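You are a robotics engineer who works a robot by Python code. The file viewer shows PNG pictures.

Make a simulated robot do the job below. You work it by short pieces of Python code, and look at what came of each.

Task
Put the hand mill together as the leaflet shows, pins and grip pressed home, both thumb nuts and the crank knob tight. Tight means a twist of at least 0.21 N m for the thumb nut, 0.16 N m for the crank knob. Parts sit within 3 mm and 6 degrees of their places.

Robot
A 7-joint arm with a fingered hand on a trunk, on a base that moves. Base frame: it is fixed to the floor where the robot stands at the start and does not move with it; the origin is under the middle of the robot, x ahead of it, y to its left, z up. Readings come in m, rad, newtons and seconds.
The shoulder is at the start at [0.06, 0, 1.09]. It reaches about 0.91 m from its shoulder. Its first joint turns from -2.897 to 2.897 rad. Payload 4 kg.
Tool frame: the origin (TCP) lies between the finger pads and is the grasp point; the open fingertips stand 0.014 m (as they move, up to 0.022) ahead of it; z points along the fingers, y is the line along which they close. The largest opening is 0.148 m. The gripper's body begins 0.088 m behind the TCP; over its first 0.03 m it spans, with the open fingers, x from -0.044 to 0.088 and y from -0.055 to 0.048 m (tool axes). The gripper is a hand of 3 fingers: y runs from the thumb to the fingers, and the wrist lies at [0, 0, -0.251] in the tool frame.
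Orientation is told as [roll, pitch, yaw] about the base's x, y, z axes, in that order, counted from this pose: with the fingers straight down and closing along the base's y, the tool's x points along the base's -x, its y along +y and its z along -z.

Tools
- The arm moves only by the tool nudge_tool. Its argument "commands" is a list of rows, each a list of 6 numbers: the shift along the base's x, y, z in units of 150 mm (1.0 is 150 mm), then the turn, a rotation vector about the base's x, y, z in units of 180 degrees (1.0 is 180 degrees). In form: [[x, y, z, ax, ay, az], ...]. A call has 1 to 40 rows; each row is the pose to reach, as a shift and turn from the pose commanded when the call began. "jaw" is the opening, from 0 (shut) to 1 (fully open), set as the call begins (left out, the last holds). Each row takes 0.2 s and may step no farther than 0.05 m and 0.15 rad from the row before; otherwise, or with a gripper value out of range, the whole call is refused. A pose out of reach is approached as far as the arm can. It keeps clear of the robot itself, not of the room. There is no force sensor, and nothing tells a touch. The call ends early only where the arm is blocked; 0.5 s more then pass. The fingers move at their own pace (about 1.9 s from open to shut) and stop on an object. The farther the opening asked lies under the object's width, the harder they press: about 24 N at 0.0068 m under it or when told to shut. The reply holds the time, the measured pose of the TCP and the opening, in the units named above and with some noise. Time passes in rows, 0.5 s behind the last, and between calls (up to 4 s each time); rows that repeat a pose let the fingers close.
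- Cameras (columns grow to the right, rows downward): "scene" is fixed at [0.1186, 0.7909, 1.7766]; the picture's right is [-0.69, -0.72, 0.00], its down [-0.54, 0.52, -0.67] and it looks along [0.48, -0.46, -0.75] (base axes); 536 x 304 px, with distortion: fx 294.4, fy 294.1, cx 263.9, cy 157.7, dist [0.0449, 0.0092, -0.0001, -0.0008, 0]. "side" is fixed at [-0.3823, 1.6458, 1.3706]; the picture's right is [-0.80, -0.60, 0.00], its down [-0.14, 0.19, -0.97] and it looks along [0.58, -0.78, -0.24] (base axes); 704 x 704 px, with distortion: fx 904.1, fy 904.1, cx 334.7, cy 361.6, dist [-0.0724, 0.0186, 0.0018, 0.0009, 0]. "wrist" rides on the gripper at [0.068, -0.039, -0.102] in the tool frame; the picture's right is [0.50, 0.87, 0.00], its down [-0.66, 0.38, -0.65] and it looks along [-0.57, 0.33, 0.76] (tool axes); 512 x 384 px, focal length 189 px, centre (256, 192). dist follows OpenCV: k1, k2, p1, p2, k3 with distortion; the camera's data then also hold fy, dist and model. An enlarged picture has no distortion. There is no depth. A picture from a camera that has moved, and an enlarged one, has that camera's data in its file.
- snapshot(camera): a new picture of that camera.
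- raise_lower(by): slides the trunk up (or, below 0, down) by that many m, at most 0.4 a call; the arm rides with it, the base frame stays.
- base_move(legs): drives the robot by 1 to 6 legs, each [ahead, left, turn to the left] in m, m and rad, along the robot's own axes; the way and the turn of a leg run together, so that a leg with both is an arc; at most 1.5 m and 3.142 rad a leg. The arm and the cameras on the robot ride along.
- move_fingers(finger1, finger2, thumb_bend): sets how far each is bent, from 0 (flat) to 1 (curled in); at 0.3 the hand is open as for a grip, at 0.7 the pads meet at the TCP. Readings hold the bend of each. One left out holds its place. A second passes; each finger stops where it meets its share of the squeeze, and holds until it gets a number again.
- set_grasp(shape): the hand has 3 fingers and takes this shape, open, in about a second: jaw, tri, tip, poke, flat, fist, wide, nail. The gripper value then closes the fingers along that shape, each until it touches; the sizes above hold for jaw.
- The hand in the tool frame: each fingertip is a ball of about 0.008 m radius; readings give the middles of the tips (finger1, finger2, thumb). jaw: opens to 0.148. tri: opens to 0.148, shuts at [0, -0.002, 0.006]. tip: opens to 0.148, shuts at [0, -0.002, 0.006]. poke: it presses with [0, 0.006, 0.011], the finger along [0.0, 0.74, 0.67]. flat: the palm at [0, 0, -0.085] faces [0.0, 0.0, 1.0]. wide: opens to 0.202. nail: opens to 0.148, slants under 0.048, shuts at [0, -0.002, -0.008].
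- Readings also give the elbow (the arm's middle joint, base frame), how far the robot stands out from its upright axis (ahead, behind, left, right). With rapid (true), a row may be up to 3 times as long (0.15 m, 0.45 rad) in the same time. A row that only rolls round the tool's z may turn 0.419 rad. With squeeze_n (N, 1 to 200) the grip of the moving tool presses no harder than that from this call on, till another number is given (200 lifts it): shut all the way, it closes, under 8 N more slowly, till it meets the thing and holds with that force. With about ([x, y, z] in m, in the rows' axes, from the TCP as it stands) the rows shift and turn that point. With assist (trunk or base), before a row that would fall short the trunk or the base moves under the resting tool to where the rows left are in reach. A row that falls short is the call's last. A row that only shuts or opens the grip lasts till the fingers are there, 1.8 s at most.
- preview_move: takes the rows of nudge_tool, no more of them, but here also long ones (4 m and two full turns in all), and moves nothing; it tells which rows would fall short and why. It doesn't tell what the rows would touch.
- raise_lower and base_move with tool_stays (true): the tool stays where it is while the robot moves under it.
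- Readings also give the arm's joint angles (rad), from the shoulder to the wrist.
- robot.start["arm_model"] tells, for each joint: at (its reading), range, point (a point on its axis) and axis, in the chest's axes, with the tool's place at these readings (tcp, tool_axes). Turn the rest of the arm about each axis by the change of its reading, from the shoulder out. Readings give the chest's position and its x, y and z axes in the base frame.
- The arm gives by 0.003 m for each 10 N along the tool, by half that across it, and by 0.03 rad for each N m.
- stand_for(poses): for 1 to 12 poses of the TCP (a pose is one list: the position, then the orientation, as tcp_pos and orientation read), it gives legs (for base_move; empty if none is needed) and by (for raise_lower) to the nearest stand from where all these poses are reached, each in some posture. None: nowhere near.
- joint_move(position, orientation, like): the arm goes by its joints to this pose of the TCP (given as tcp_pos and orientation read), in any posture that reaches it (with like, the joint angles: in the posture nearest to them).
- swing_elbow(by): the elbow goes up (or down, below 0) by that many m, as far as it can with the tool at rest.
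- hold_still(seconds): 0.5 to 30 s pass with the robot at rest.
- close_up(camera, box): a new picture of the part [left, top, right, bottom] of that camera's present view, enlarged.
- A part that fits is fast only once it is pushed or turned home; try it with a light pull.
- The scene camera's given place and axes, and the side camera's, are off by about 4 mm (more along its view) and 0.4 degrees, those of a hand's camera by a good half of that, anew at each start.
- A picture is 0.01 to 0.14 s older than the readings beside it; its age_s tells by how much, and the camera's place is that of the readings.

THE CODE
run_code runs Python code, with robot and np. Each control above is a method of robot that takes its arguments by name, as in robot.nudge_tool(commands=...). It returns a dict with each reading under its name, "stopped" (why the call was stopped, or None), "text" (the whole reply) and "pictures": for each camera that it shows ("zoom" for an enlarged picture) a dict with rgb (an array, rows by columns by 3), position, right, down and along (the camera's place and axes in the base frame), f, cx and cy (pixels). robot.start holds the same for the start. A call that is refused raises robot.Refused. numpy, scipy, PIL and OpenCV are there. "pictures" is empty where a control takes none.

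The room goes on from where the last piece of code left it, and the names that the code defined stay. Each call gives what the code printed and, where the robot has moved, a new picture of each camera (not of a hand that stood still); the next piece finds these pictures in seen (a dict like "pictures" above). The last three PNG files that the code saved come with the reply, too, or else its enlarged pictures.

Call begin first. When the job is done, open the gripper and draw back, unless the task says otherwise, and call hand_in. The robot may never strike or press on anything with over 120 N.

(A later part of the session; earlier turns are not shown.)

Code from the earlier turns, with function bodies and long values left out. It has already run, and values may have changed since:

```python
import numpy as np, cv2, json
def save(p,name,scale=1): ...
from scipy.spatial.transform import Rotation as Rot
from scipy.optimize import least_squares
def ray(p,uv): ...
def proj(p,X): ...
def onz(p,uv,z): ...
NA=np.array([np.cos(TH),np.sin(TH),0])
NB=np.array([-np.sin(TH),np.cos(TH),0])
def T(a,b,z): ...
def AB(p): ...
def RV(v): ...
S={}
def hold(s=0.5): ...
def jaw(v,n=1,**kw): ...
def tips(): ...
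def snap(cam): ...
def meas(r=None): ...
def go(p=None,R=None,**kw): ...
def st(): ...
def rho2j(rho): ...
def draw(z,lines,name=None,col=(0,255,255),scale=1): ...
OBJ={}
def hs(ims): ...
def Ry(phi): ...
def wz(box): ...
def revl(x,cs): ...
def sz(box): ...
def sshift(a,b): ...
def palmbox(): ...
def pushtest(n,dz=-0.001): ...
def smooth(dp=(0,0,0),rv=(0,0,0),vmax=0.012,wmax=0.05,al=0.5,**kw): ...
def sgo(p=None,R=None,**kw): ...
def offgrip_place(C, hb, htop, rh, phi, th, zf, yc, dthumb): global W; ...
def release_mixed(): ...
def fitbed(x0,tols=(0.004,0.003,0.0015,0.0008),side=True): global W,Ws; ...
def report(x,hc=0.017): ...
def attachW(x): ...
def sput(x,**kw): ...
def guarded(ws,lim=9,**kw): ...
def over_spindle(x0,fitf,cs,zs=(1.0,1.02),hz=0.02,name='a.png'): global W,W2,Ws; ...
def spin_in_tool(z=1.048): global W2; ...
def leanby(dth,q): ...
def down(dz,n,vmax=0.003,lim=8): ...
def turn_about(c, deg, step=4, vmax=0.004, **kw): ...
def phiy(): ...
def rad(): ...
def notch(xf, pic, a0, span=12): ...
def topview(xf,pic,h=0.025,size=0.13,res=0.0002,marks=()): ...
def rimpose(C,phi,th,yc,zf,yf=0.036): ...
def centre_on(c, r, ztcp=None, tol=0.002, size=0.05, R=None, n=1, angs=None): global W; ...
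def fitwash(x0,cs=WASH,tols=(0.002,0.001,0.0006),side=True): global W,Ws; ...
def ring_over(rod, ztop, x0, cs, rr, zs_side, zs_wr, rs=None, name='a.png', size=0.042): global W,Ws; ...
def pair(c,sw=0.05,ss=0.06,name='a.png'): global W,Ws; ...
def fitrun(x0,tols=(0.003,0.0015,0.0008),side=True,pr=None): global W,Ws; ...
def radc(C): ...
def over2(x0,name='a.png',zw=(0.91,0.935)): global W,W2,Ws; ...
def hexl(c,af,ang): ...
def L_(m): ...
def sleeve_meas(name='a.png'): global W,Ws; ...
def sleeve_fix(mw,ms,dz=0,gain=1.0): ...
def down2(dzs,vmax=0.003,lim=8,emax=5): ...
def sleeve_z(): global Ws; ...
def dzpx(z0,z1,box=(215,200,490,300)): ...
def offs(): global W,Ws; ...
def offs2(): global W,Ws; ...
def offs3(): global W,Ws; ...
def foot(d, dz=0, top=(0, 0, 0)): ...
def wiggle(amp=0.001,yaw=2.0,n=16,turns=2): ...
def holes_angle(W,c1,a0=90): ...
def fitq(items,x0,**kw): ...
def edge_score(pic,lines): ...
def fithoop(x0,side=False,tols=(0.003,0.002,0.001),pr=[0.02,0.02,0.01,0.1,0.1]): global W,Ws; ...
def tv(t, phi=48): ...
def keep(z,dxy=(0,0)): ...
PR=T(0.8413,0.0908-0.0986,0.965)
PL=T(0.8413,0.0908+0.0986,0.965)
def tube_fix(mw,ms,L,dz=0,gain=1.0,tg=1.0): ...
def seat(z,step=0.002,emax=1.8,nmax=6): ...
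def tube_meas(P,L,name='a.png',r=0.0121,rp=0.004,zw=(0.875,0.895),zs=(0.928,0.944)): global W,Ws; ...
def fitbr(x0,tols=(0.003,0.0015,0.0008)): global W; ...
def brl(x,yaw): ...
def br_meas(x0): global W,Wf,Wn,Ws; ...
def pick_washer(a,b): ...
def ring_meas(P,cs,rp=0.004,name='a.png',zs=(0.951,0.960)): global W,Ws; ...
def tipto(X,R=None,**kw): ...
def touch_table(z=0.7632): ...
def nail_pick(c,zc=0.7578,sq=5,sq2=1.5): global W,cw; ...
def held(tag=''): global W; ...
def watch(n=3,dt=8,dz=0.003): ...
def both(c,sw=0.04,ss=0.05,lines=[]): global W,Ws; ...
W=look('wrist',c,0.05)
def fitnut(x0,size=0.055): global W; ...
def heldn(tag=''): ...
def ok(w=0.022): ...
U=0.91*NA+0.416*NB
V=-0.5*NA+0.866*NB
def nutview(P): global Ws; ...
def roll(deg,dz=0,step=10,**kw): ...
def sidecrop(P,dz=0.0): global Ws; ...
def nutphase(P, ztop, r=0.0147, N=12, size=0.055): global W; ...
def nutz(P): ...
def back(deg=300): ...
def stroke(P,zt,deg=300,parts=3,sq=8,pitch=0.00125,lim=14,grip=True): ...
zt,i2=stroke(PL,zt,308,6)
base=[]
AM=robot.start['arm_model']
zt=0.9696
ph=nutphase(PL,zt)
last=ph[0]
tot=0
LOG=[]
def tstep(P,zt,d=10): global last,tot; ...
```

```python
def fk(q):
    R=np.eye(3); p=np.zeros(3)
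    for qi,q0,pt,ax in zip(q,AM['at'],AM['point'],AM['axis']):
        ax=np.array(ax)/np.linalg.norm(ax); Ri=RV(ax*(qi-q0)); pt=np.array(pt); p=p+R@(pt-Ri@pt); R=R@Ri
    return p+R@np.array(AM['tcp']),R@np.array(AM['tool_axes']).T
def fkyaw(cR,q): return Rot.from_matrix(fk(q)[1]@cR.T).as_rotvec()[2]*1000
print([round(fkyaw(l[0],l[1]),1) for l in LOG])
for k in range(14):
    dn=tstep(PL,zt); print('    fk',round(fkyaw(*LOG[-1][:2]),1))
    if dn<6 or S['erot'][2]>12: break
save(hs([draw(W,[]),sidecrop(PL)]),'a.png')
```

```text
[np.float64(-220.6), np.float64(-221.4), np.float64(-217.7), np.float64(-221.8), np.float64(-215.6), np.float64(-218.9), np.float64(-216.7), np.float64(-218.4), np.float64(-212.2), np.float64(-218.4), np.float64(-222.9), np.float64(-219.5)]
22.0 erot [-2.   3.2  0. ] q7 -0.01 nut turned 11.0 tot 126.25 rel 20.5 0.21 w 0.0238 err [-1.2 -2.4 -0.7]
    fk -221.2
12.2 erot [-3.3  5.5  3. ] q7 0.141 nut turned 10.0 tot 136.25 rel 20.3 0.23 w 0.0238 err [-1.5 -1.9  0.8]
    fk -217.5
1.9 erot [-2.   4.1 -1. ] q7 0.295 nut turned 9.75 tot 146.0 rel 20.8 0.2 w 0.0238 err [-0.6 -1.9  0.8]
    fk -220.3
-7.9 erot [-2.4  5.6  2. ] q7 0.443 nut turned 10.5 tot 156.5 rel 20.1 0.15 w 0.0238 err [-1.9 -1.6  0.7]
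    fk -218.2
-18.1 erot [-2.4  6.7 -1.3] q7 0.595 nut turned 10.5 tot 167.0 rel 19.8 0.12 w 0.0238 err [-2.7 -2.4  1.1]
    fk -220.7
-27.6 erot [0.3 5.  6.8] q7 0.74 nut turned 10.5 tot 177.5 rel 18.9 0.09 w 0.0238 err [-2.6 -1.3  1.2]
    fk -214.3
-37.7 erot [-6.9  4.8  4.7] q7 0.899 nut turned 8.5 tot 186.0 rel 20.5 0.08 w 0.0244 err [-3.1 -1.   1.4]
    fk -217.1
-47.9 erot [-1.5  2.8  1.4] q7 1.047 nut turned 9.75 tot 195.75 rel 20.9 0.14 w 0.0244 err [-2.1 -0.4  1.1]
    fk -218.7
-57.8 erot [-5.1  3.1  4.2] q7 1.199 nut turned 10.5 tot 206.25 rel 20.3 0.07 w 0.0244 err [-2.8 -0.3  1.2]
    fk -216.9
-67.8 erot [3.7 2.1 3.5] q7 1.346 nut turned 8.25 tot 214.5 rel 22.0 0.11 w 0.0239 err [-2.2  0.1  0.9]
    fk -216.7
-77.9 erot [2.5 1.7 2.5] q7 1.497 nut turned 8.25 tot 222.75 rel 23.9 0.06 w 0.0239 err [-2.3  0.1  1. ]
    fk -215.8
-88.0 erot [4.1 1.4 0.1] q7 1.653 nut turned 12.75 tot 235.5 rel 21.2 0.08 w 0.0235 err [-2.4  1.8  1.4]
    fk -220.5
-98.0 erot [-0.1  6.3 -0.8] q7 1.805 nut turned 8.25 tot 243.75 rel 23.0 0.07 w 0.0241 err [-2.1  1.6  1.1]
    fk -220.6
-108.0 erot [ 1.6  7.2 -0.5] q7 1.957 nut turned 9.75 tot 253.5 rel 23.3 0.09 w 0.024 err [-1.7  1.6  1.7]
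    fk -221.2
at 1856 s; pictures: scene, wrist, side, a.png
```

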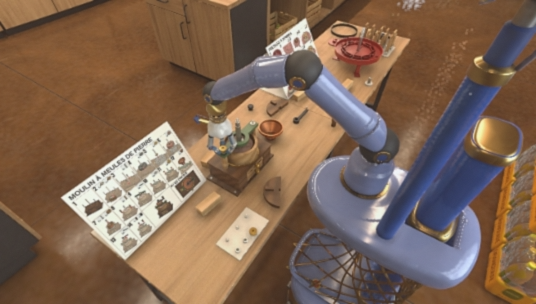

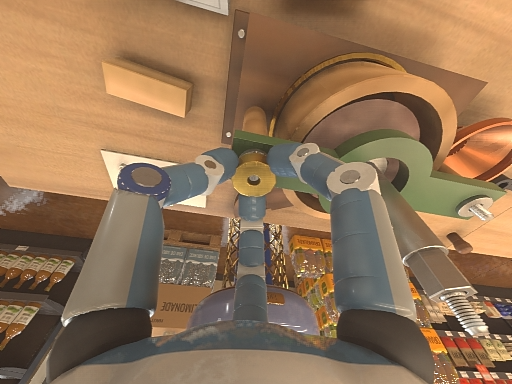

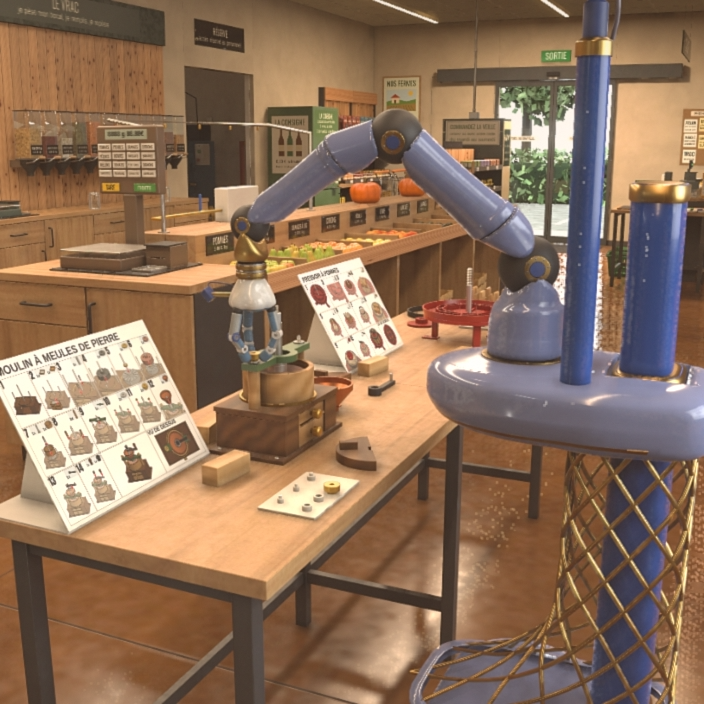

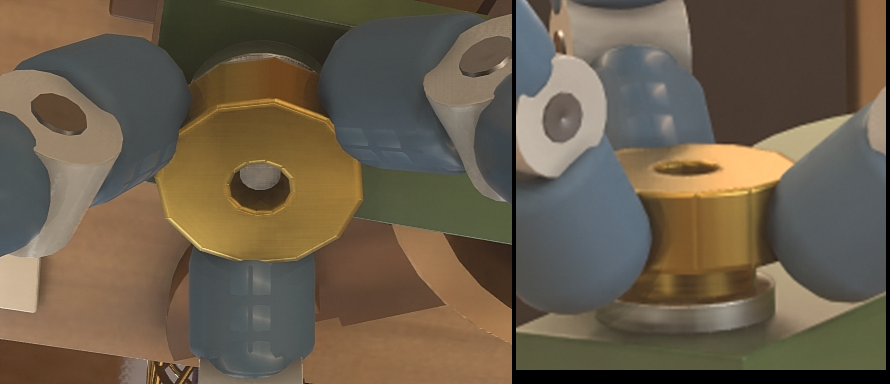

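```python
back(282); smooth((0,0,0.001),al=0); roll(-4,0,step=4); st(); zt=0.9688
ph=nutphase(PL,zt); d=ph[2]-S['mp']; print(ph[:2],AB(d))
jaw(0,squeeze_n=15); hold()
ph=nutphase(PL,zt); print('grip',S['grip_width'],ph[0],ph[1],S['err'].round(1),S['erot'].round(0)); last=ph[0]; tot=0
for k in range(22):
    dn=tstep(PL,zt)
    if dn<6 or S['erot'][2]>12: break
save(hs([draw(W,[]),sidecrop(PL)]),'a.png')
```

```text
t 1861.1 ab [0.8431 0.19   0.9709] err [0.2 1.1 2.6] [1. 2. 4.] yaw 1.4 w 0.041 q [0.22, 0.826, 0.757, 1.529, -0.623, 1.042, -2.267]
(np.float64(3.75), np.float64(13.5)) [-0.001  -0.0001 -0.0021]
grip 0.0232 5.5 15.3 [0.2 1.1 2.6] [1. 2. 4.]
160.3 erot [1.6 0.1 4.9] q7 -2.112 nut turned 5.5 tot 5.5 rel 19.7 0.15 w 0.0233 err [-0.3  0.3  2.5]
at 1864 s; pictures: scene, wrist, side, a.png
```

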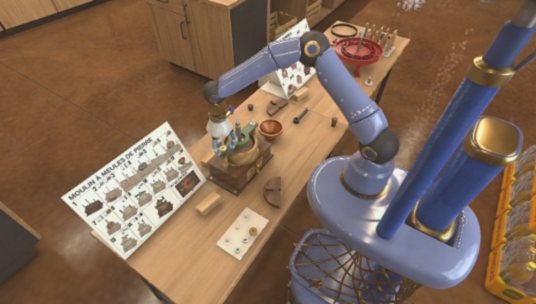

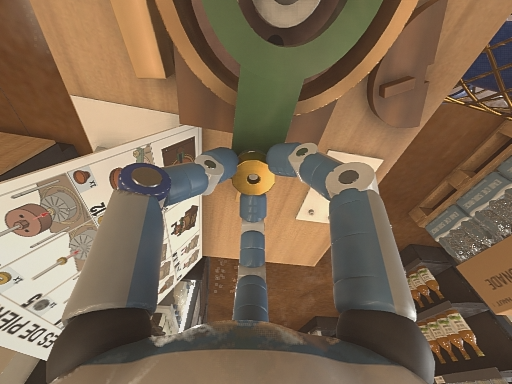

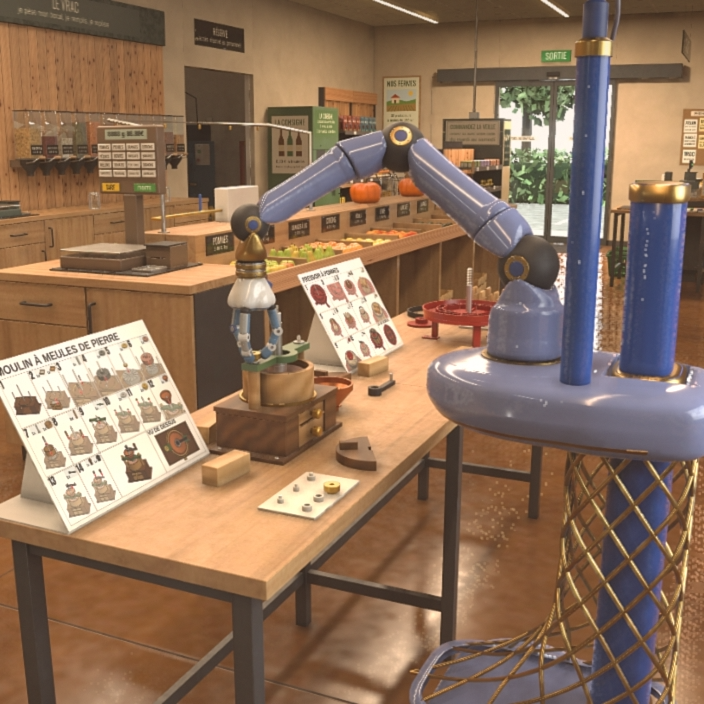

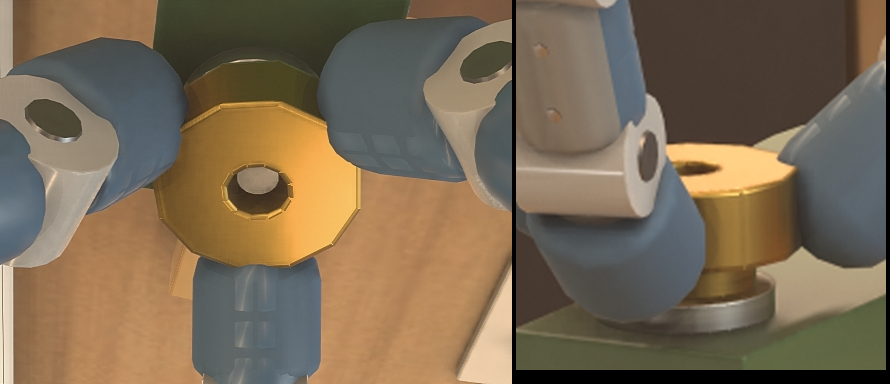

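```python
lag=0
for k in range(24):
    dn=tstep(PL,zt); lag=lag+1 if dn<7 else 0
    if lag>=2 or S['erot'][2]>13 or S['joint angles'][6]>2.5: break
save(hs([draw(W,[]),sidecrop(PL)]),'a.png')
```

```text
150.3 erot [ 0.  -2.1  5.2] q7 -1.957 nut turned 11.25 tot 16.75 rel 18.5 0.16 w 0.0233 err [0.2 0.3 2.6]
140.4 erot [-2.1 -3.   6.5] q7 -1.805 nut turned 9.5 tot 26.25 rel 18.9 0.13 w 0.0233 err [0.5 0.1 2.4]
130.0 erot [ 4.9  0.2 -0.4] q7 -1.653 nut turned 9.0 tot 35.25 rel 20.3 0.1 w 0.0233 err [ 0.3 -0.4  2.5]
120.1 erot [ 1.2 -1.6  1.9] q7 -1.499 nut turned 9.0 tot 44.25 rel 21.1 0.09 w 0.0233 err [ 0.1 -0.5  1.8]
110.2 erot [-2.5 -1.5  4. ] q7 -1.349 nut turned 10.25 tot 54.5 rel 20.8 0.14 w 0.0235 err [-0.4 -0.4  1.4]
100.1 erot [-3.  -1.2  1.3] q7 -1.194 nut turned 10.75 tot 65.25 rel 20.2 0.12 w 0.0233 err [ 0.2 -0.8  1.9]
90.2 erot [0.3 2.1 3.7] q7 -1.049 nut turned 8.75 tot 74.0 rel 21.3 0.13 w 0.0233 err [ 0.4 -1.3  1.3]
80.1 erot [-0.3 -2.6  2.3] q7 -0.894 nut turned 10.25 tot 84.25 rel 21.1 0.15 w 0.0233 err [-0.  -1.7  1.9]
70.1 erot [-5.3  0.7  2.5] q7 -0.742 nut turned 9.0 tot 93.25 rel 22.1 0.16 w 0.0234 err [ 0.7 -1.3  1.4]
60.1 erot [-1.6  0.9  1.9] q7 -0.592 nut turned 9.75 tot 103.0 rel 22.4 0.15 w 0.0234 err [-0.2 -1.6  1. ]
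50.4 erot [-2.7  0.9  6.6] q7 -0.443 nut turned 9.0 tot 112.0 rel 23.1 0.15 w 0.0237 err [ 0.  -2.1  1.6]
40.3 erot [-6.6  0.7  6. ] q7 -0.288 nut turned 8.5 tot 120.5 rel 24.7 0.14 w 0.0235 err [-0.6 -1.7  1.9]
30.5 erot [-5.6  3.8  8. ] q7 -0.141 nut turned 9.5 tot 130.0 rel 25.0 0.15 w 0.0235 err [-0.6 -1.2  2. ]
20.7 erot [-6.8  3.1 12.4] q7 0.009 nut turned 8.25 tot 138.25 rel 26.5 0.18 w 0.0235 err [-1.9 -1.8  2.3]
10.3 erot [-0.2  1.2  5.3] q7 0.164 nut turned 5.75 tot 144.0 rel 1.2 0.19 w 0.0234 err [-2.7 -0.3  2.6]
0.3 erot [-5.   3.   5.5] q7 0.319 nut turned -0.75 tot 143.25 rel 11.9 0.1 w 0.0235 err [-1.6  1.3  1.9]
at 1877 s; pictures: scene, wrist, side, a.png
```

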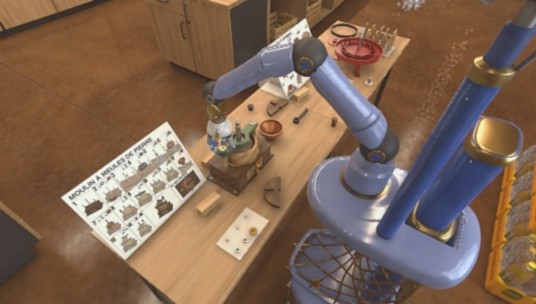

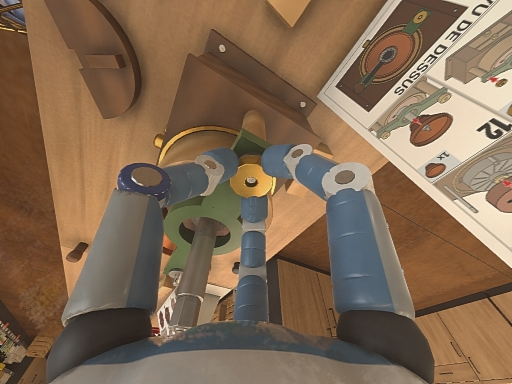

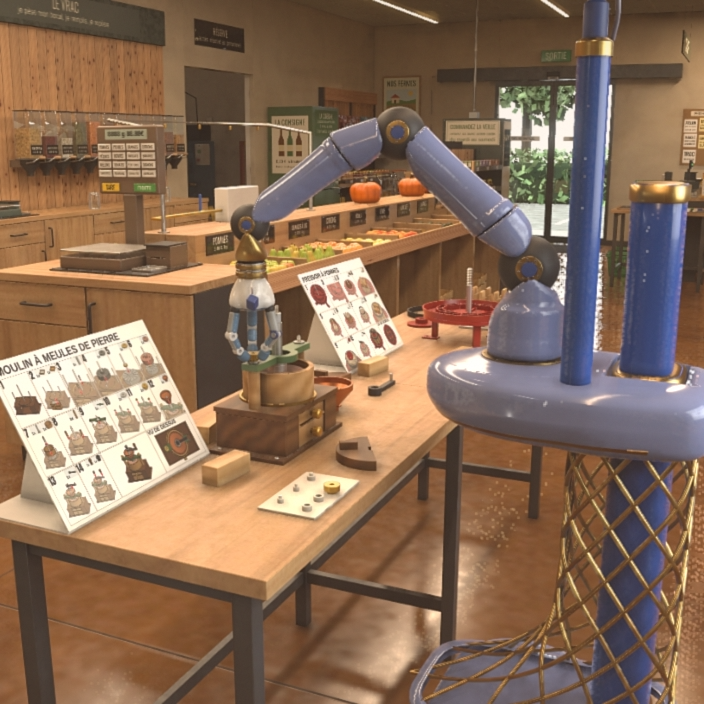

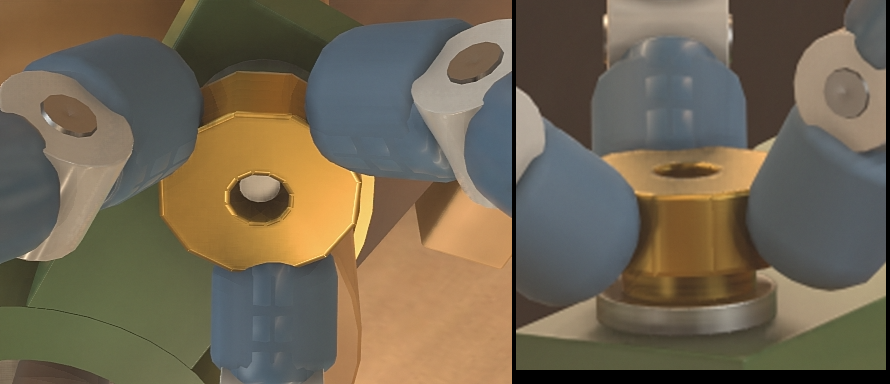

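```python
back(120); st(); zt=0.9685
ph=nutphase(PL,zt); d=ph[2]-S['mp']; print(ph[:2],AB(d))
roll(((ph[1]-12+15)%30-15)+4,0); roll(-4,0,step=4); smooth((0,0,0.968-S['mp'][2]),al=0); st()
ph=nutphase(PL,zt); d=ph[2]-S['mp']; print(ph[:2],AB(d))
jaw(0,squeeze_n=200); hold()
ph=nutphase(PL,zt); print('grip',S['grip_width'],ph[0],ph[1],S['err'].round(1),S['erot'].round(0)); last=ph[0]; tot=0
lag=0
for k in range(16):
    dn=tstep(PL,zt,5); lag=lag+1 if dn<1.5 else 0
    if (lag>=2 and k>2) or S['erot'][2]>19: break
save(hs([draw(W,[]),sidecrop(PL)]),'a.png')
```

```text
t 1880.1 ab [0.843  0.1888 0.9705] err [ 0.2 -0.1  2.8] [-2. -2.  9.] yaw 0.533 w 0.0416 q [0.113, 0.764, 0.581, 1.532, -0.475, 0.988, -1.494]
(np.float64(13.75), np.float64(13.2)) [-0.0007 -0.0002 -0.002 ]
t 1882.2 ab [0.8424 0.1893 0.9668] err [-0.4  0.4  2.9] [-1. -1. -0.] yaw 0.544 w 0.0416 q [0.113, 0.77, 0.579, 1.534, -0.478, 0.981, -1.503]
(np.float64(13.0), np.float64(11.8)) [-0.0005 -0.0002  0.0017]
grip 0.0237 13.25 12.1 [-0.4  0.4  2.9] [-1. -1. -0.]
116.4 erot [-2.2 -0.6  3.3] q7 -1.429 nut turned 0.25 tot 0.25 rel 16.6 0.17 w 0.0239 err [0.2 1.3 2.3]
111.7 erot [-2.8 -0.7  8.1] q7 -1.358 nut turned 0.5 tot 0.75 rel 20.8 0.22 w 0.0238 err [0.8 0.3 1.9]
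107.0 erot [-3.5 -2.8 13.6] q7 -1.285 nut turned 0.5 tot 1.25 rel 25.0 0.24 w 0.0235 err [1.2 0.3 2.7]
102.1 erot [ 1.5 -3.1 15.5] q7 -1.216 nut turned 0.0 tot 1.25 rel 29.9 0.17 w 0.0232 err [ 1.6 -0.4  2.3]
at 1886 s; pictures: scene, wrist, side, a.png
```

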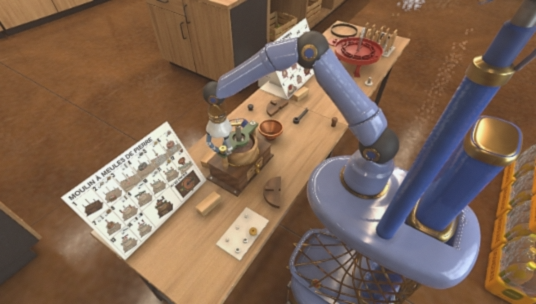

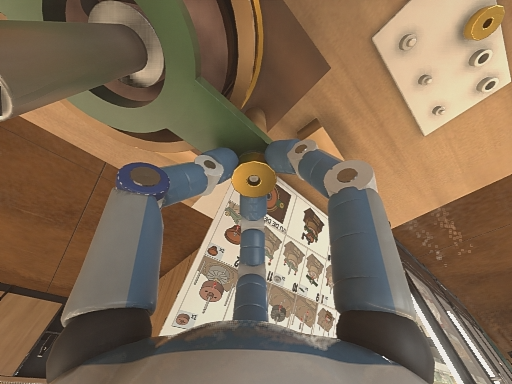

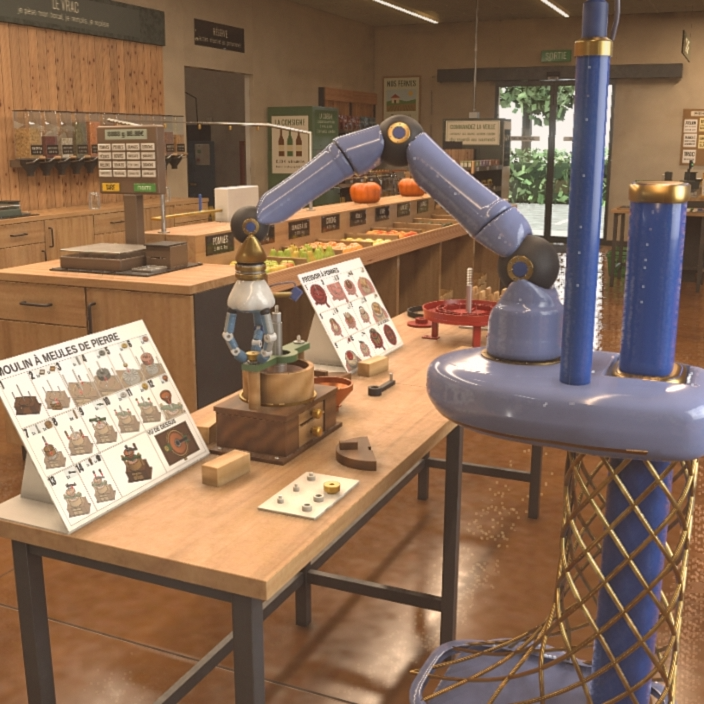

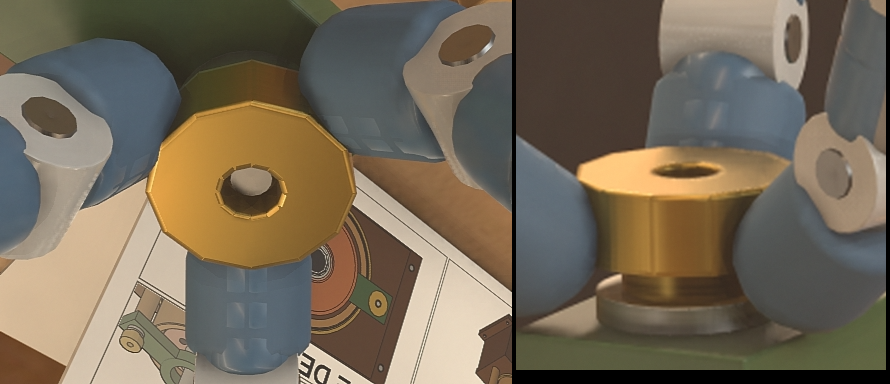

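```python
for k in range(2): dn=tstep(PL,zt,5)
def yawavg(n=4):
    v=[]
    for i in range(n):
        hold(0.5); R=meas(None)[1] if False else S['R']; v.append(Rot.from_matrix(R@S['cR'].T).as_rotvec()[2]*1000)
    return np.round(v,1)
def camrot(A,B):
    # rotation of the hand between two full wrist pictures, from far background features
    g=lambda p: cv2.cvtColor(np.asarray(p['rgb']).astype(np.uint8),cv2.COLOR_RGB2GRAY)
    a,b=g(A),g(B); m=np.zeros_like(a); m[:140,:]=255; m[:, :45]=255; m[:, 440:]=255
    p0=cv2.goodFeaturesToTrack(a,200,0.02,6,mask=m); p1,s_,e=cv2.calcOpticalFlowPyrLK(a,b,p0,None,winSize=(15,15),maxLevel=2)
    k=s_.ravel()==1; p0=p0[k,0]; p1=p1[k,0]
    o=np.array(A['position']); P=np.array([onz(A,u,0.77) if ray(A,u)[1][2]<-0.25 else ray(A,u)[0]+ray(A,u)[1]*1.5 for u in p0]); c=S['mp']
    def f(x):
        Q=(P-c-x[3:])@RV(x[:3])+c; return np.r_[(proj(A,Q)-p1).ravel(),x[3:]*100]
    s=least_squares(f,np.zeros(6),loss='cauchy',f_scale=0.3,x_scale=1e-3); return (AB(s.x[:3])*1e3).round(1),(AB(s.x[3:])*1e3).round(1),len(p0)
print(yawavg(2),S['joint angles']); A=snap('wrist')
jaw(rho2j(0.029),squeeze_n=200); print(yawavg(2),S['joint angles']); B=snap('wrist'); print(camrot(A,B))
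ph=nutphase(PL,zt); print(ph[0],last)
```

```text
96.8 erot [ 2.2 -3.8 10.1] q7 -1.136 nut turned 5.75 tot 7.0 rel 29.5 0.04 w 0.024 err [ 1.5 -0.7  3.3]
92.1 erot [ 1.8 -2.7 16.2] q7 -1.066 nut turned 3.75 tot 10.75 rel 0.4 0.1 w 0.0239 err [ 1.2 -1.1  2.6]
[18.1 18.1] [0.044, 0.742, 0.464, 1.534, -0.379, 0.953, -1.066]
[5.1 5.1] [0.038, 0.74, 0.461, 1.536, -0.375, 0.953, -1.052]
(array([  3.2,   7.2, -13.6]), array([-0.6,  1.6, -1.8]), 178)
1.5 2.5
at 1891 s; pictures: scene, wrist, side, 4649_zoom.png, 4653_zoom.png, 4662_zoom.png
```

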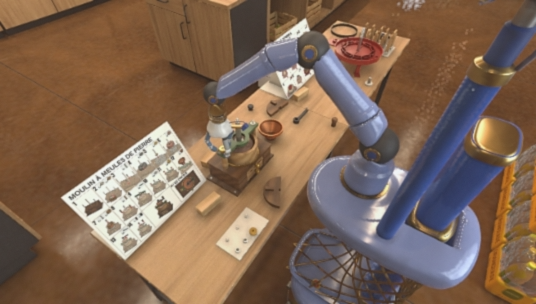

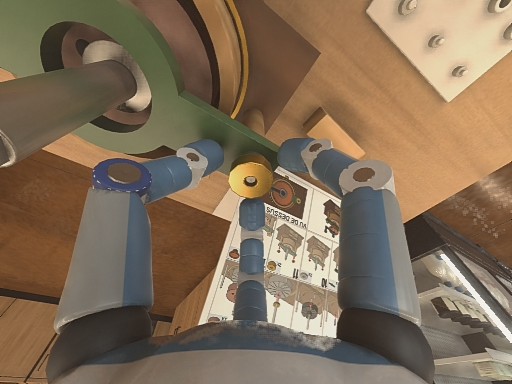

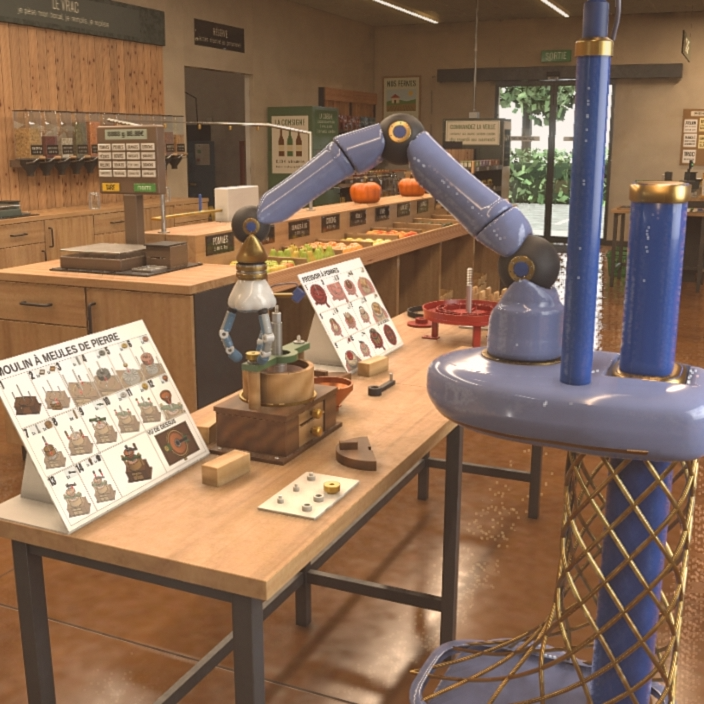

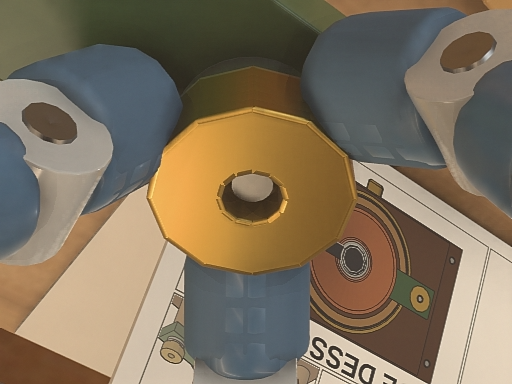

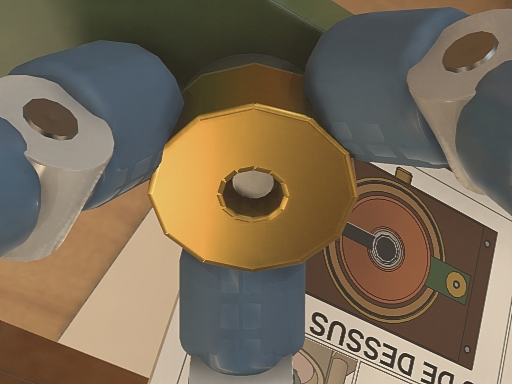

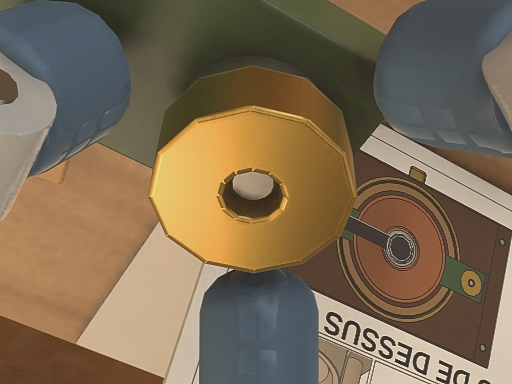

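```python
smooth((0,0,0.04),vmax=0.012,al=0.8); im=sidecrop(PL); go(T(0.78,0.29,1.02),Ry(90)); go(T(0.62,0.329,0.88),Ry(90)); jaw(rho2j(0.031)); go(T(0.607,0.329,0.815),Ry(90),step=0.015)
c=centre_on(T(0.607,0.329,0.7816),0.0147,0.80,size=0.05,tol=0.003); ph=nutphase(c,0.7816); print(ph[:2])
dphi=(ph[1]-15+15)%30-15; smooth((0,0,0),(0,0,np.radians(dphi)),al=0.3)
c=centre_on(c,0.0147,0.786,size=0.05,tol=0.0015); c=centre_on(c,0.0147,0.7822,size=0.05,tol=0.0015); n2=c; ph=nutphase(c,0.7816); print(ph[:2],AB(ph[2]-S['mp'])); st()
save(hs([draw(W,[]),im]),'a.png')
```

```text
circle [0.6083 0.3296 0.7816] 0.0147 0.68 off [ 2.2 -1.3  0. ]
(np.float64(19.0), np.float64(19.3))
circle [0.6081 0.3294 0.7816] 0.0147 0.76 off [-0.   1.6  0. ]
circle [0.6092 0.3293 0.7816] 0.0147 0.69 off [ 0.5 -0.2  0. ]
(np.float64(19.25), np.float64(15.2)) [ 0.0002 -0.0003 -0.0006]
t 1900.8 ab [0.6082 0.3298 0.7822] err [-0.8 -0.2 -0.4] [-2.  1. -1.] yaw 0.071 w 0.0467 q [-0.628, 0.883, 0.204, 2.044, -0.611, 0.272, -0.284]
at 1901 s; pictures: scene, wrist, side, a.png
```

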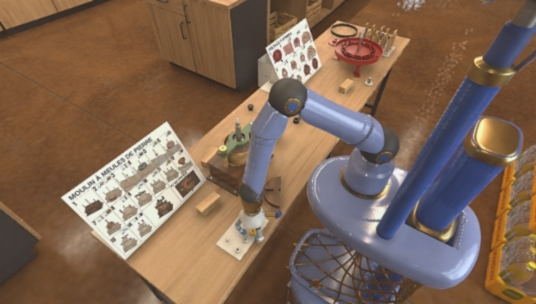

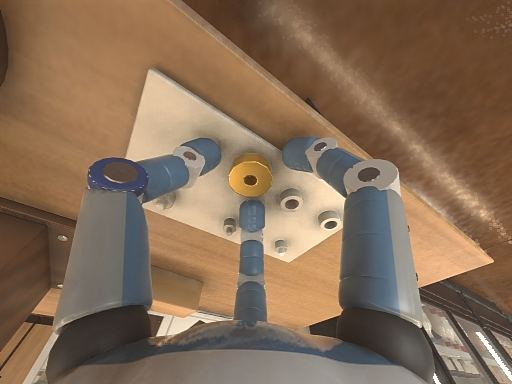

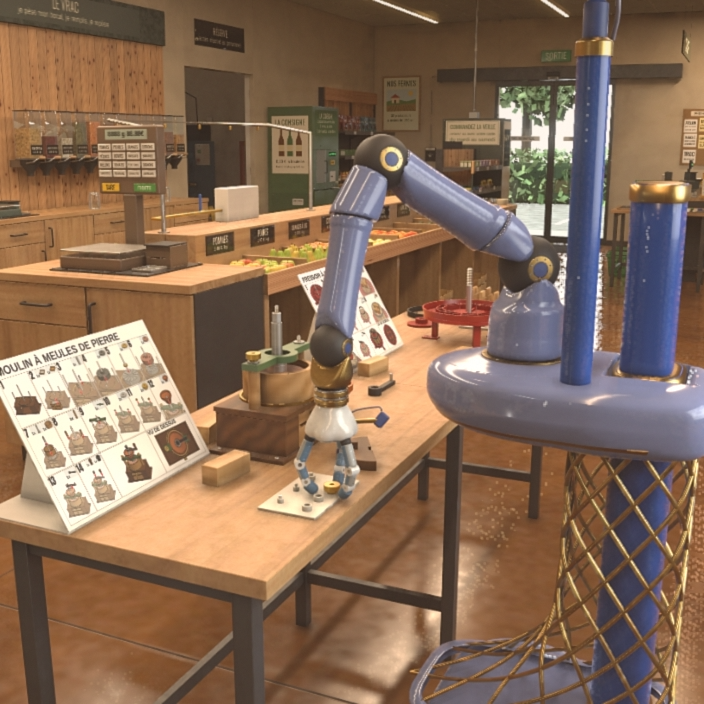

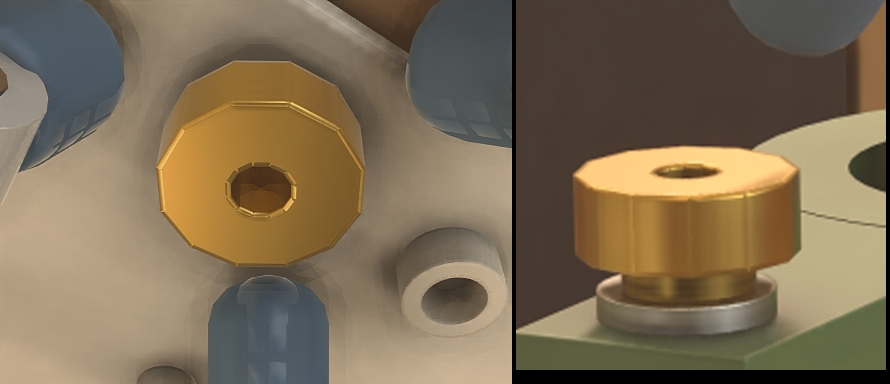

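```python
smooth((0,0,-0.0005),al=0); jaw(0,squeeze_n=8); hold(); print(tips().ravel(),S['grip_width'])
smooth((0,0,0.012),vmax=0.004,al=0.3); ok(); x,p=heldn()
smooth((0,0,0.03),vmax=0.01); ok()
sgo(T(0.68,0.27,0.93),Ry(90),vmax=0.016); ok(); sgo(T(0.70,-0.02,1.0),Ry(90),vmax=0.018); ok()
sput([0.8413,-0.0078,0.982,0,0,0],vmax=0.012); ok(); sput([0.8413,-0.0078,0.967,0,0,0],vmax=0.005,al=0); ok(); st()
x,p=nutview(PR)
```

```text
[ 0.0221  0.014   0.0054 -0.0164  0.0095  0.006  -0.0006 -0.0152  0.0047] 0.024
 fit [0.603  0.3259 0.7833] tilt deg [-0.83  9.26] inl [(90, 0.68), (90, 0.66)] held [ 6.31 -2.37  9.41] w 0.0241
t 1920.6 ab [ 0.8416 -0.0082  0.9838] err [ 0.3 -0.4  0.8] [-2. -3.  2.] yaw 0.002 w 0.0232 q [0.433, 0.663, 0.452, 1.611, -0.34, 0.942, -1.429]
 fit [ 0.8332 -0.0146  0.9768] tilt deg [-12.22   6.24] inl [(90, 0.67), (90, 0.63)] held [ 8.47 -6.34  6.89] w 0.0232
at 1921 s; pictures: scene, wrist, side, a.png
```

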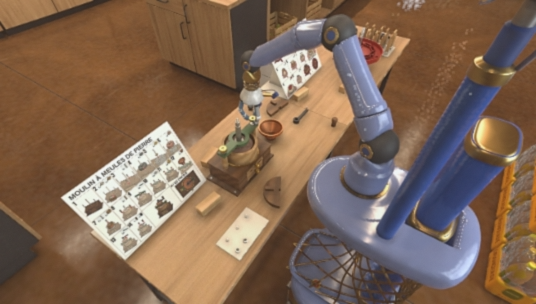

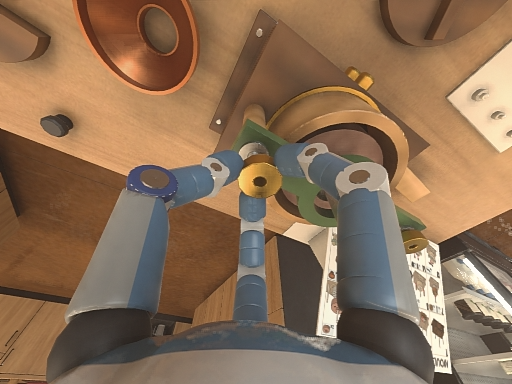

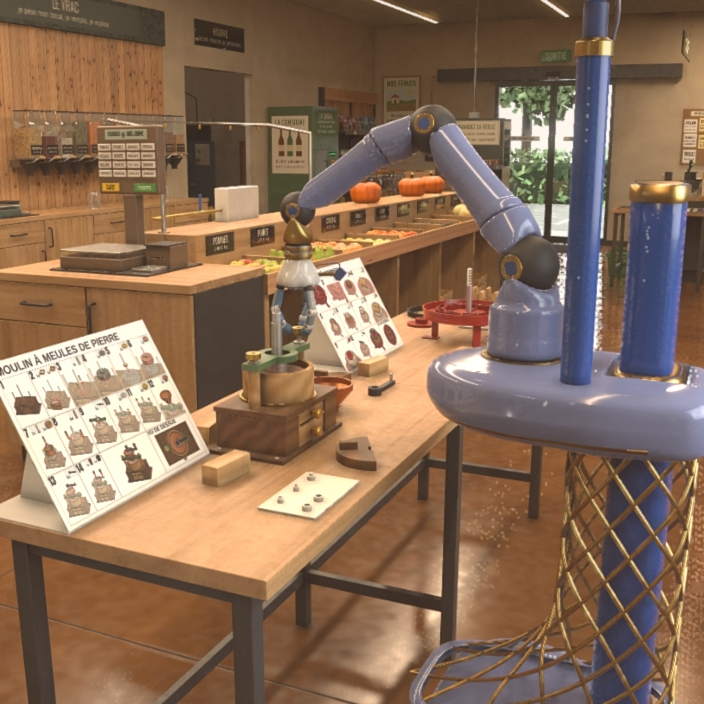

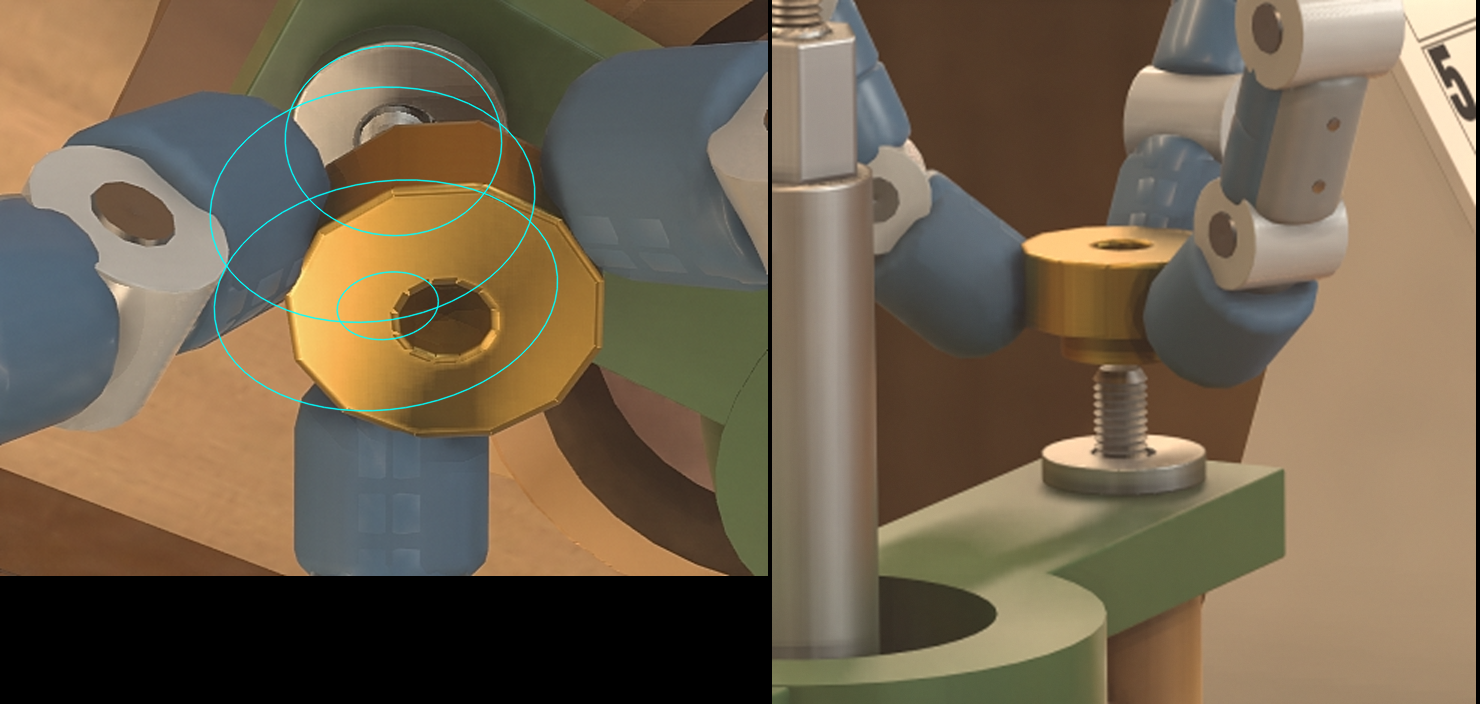

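```python
t_=tips()[:,:2]; A_=2*(t_[1:]-t_[0]); cc=np.linalg.solve(A_,(t_[1:]**2).sum(1)-(t_[0]**2).sum()); print(tips(),cc)
OBJ['p']=np.r_[cc,0.016]; x,p=heldn(); OBJ['p']=p; x,p=nutview(PR); print(x)
```

```text
[[ 0.0215  0.0134  0.0049]
 [-0.0158  0.0101  0.0053]
 [-0.0004 -0.014   0.0054]] [0.0034 0.0054]
 fit [ 0.8391 -0.002   0.968 ] tilt deg [ 3.   -0.27] inl [(90, 0.8), (90, 0.74)] held [ 2.53  6.28 15.74] w 0.0232
 fit [ 0.8392 -0.002   0.9679] tilt deg [ 2.92 -0.34] inl [(90, 0.76), (90, 0.71)] held [ 2.46  6.31 15.8 ] w 0.0232
[ 0.8392 -0.002   0.9679  0.0509 -0.006 ]
at 1921 s; pictures: a.png
```

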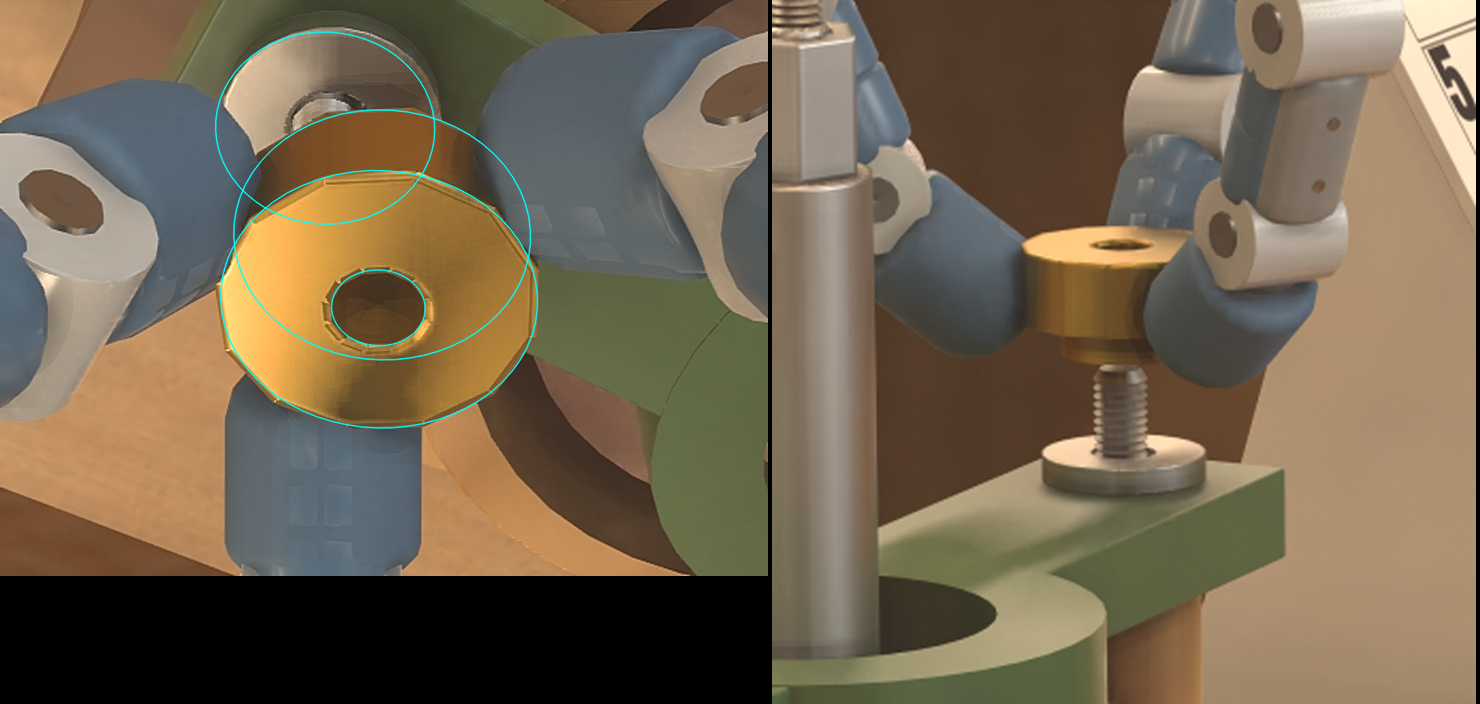

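```python
smooth(0.0022*NA-0.0053*NB,vmax=0.003,al=0); st(); x,p=nutview(PR); print(x)
```

```text
t 1921.7 ab [ 0.8443 -0.013   0.9823] err [ 0.8  0.1 -0.7] [1. 3. 2.] yaw 0.002 w 0.0234 q [0.438, 0.677, 0.45, 1.588, -0.34, 0.958, -1.442]
 fit [ 0.8415 -0.0068  0.9668] tilt deg [2.58 0.58] inl [(90, 0.79), (90, 0.72)] held [ 2.72  6.23 15.55] w 0.0234
[ 0.8415 -0.0068  0.9668  0.045   0.0101]
at 1922 s; pictures: scene, wrist, side, a.png
```

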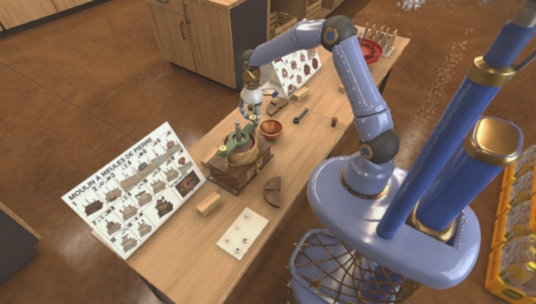

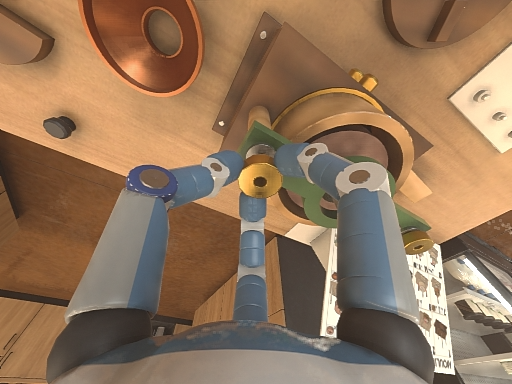

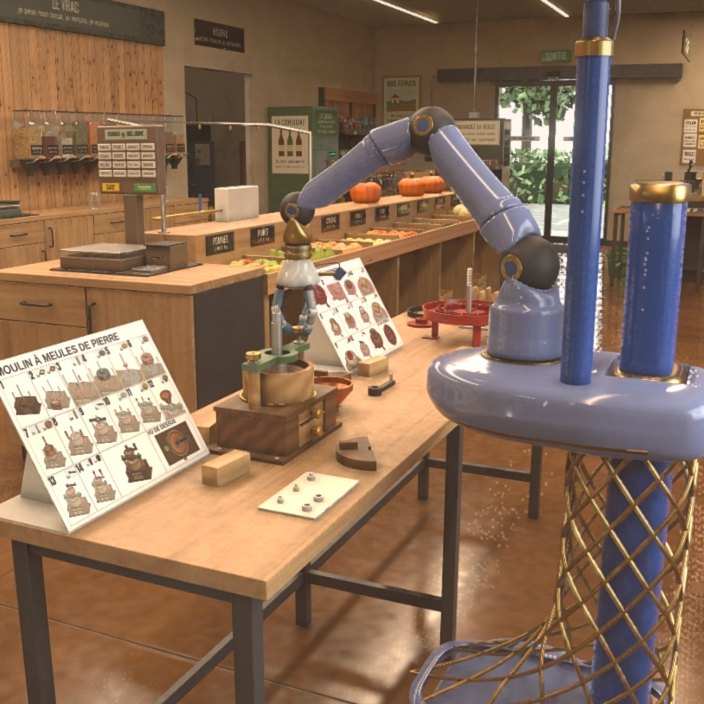

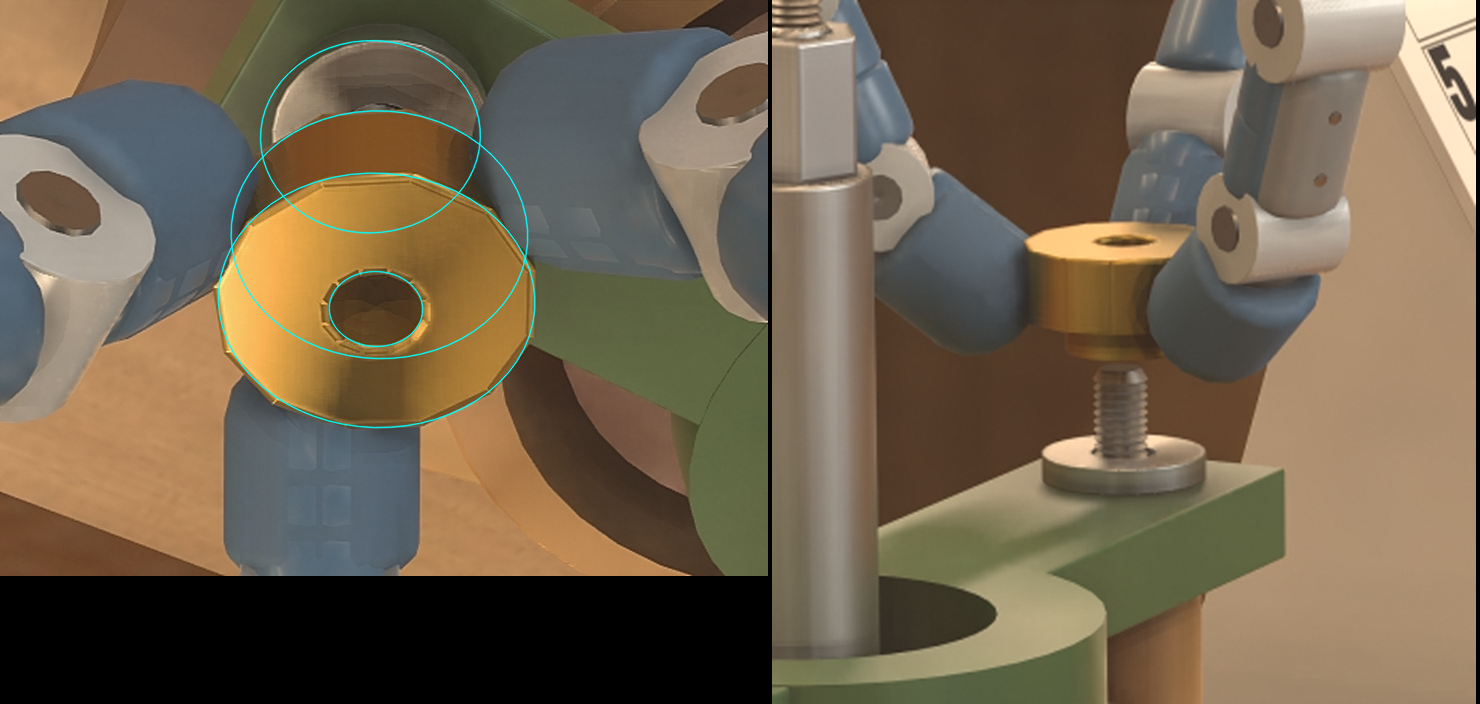

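```python
smooth(0.0009*U-0.0003*V,vmax=0.002,al=0); ims=[sidecrop(PR,0.004)]; p0=heldn()[1]
for k in range(8):
    smooth((0,0,-0.0015),vmax=0.002,al=0); x,p=heldn(); print('   z',S['mp'][2].round(4),S['cp'][2].round(4),S['err'].round(1),S['erot'].round(0))
    ims.append(sidecrop(PR,0.004))
    if S['err'][2]>1.8 or p[2]<p0[2]-0.0012: break
save(hs([ims[0],ims[1],ims[len(ims)//2],ims[-1]]),'a.png')
```

```text
fit [ 0.8417 -0.0068  0.9673] tilt deg [2.68 0.64] inl [(90, 0.77), (90, 0.78)] held [ 2.74  6.25 15.53] w 0.0234
 fit [ 0.8428 -0.0073  0.9674] tilt deg [2.64 0.56] inl [(90, 0.81), (90, 0.79)] held [ 2.76  6.21 15.46] w 0.0234
   z 0.9829 0.9815 [ 1.1 -0.6  1.4] [1. 2. 1.]
 fit [ 0.8421 -0.0079  0.9646] tilt deg [2.45 0.25] inl [(90, 0.77), (90, 0.69)] held [ 2.49  6.31 15.74] w 0.0234
   z 0.9804 0.98 [ 0.2 -1.3  0.4] [-0.  3.  1.]
 fit [ 0.8425 -0.0057  0.9639] tilt deg [2.5  0.08] inl [(90, 0.8), (90, 0.73)] held [ 2.44  6.32 15.79] w 0.0234
   z 0.9797 0.9785 [0.6 1.  1.2] [0. 3. 2.]
 fit [ 0.8429 -0.006   0.9618] tilt deg [2.43 0.21] inl [(90, 0.79), (90, 0.72)] held [ 2.53  6.27 15.69] w 0.0234
   z 0.9775 0.977 [1.  0.8 0.5] [0. 3. 2.]
 fit [ 0.8426 -0.0068  0.9601] tilt deg [2.51 0.51] inl [(90, 0.81), (90, 0.73)] held [ 2.63  6.32 15.67] w 0.0236
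   z 0.9758 0.9755 [ 0.8 -0.2  0.3] [1. 3. 1.]
 fit [ 0.8429 -0.0064  0.959 ] tilt deg [ 2.79 -1.42] inl [(90, 0.76), (90, 0.71)] held [ 2.57  6.23 15.5 ] w 0.0239
   z 0.9745 0.974 [1.1 0.4 0.5] [0. 2. 2.]
 fit [ 0.842  -0.0065  0.9566] tilt deg [ 2.17 -0.28] inl [(90, 0.83), (90, 0.71)] held [ 2.89  6.4  15.57] w 0.0244
   z 0.9722 0.9725 [ 0.5  0.1 -0.3] [0. 2. 2.]
 fit [ 0.8419 -0.0065  0.9568] tilt deg [1.88 0.07] inl [(90, 0.79), (90, 0.74)] held [ 2.84  6.49 15.1 ] w 0.0246
   z 0.9719 0.971 [ 0.3 -0.   0.9] [0. 2. 2.]
at 1929 s; pictures: scene, wrist, side, a.png
```

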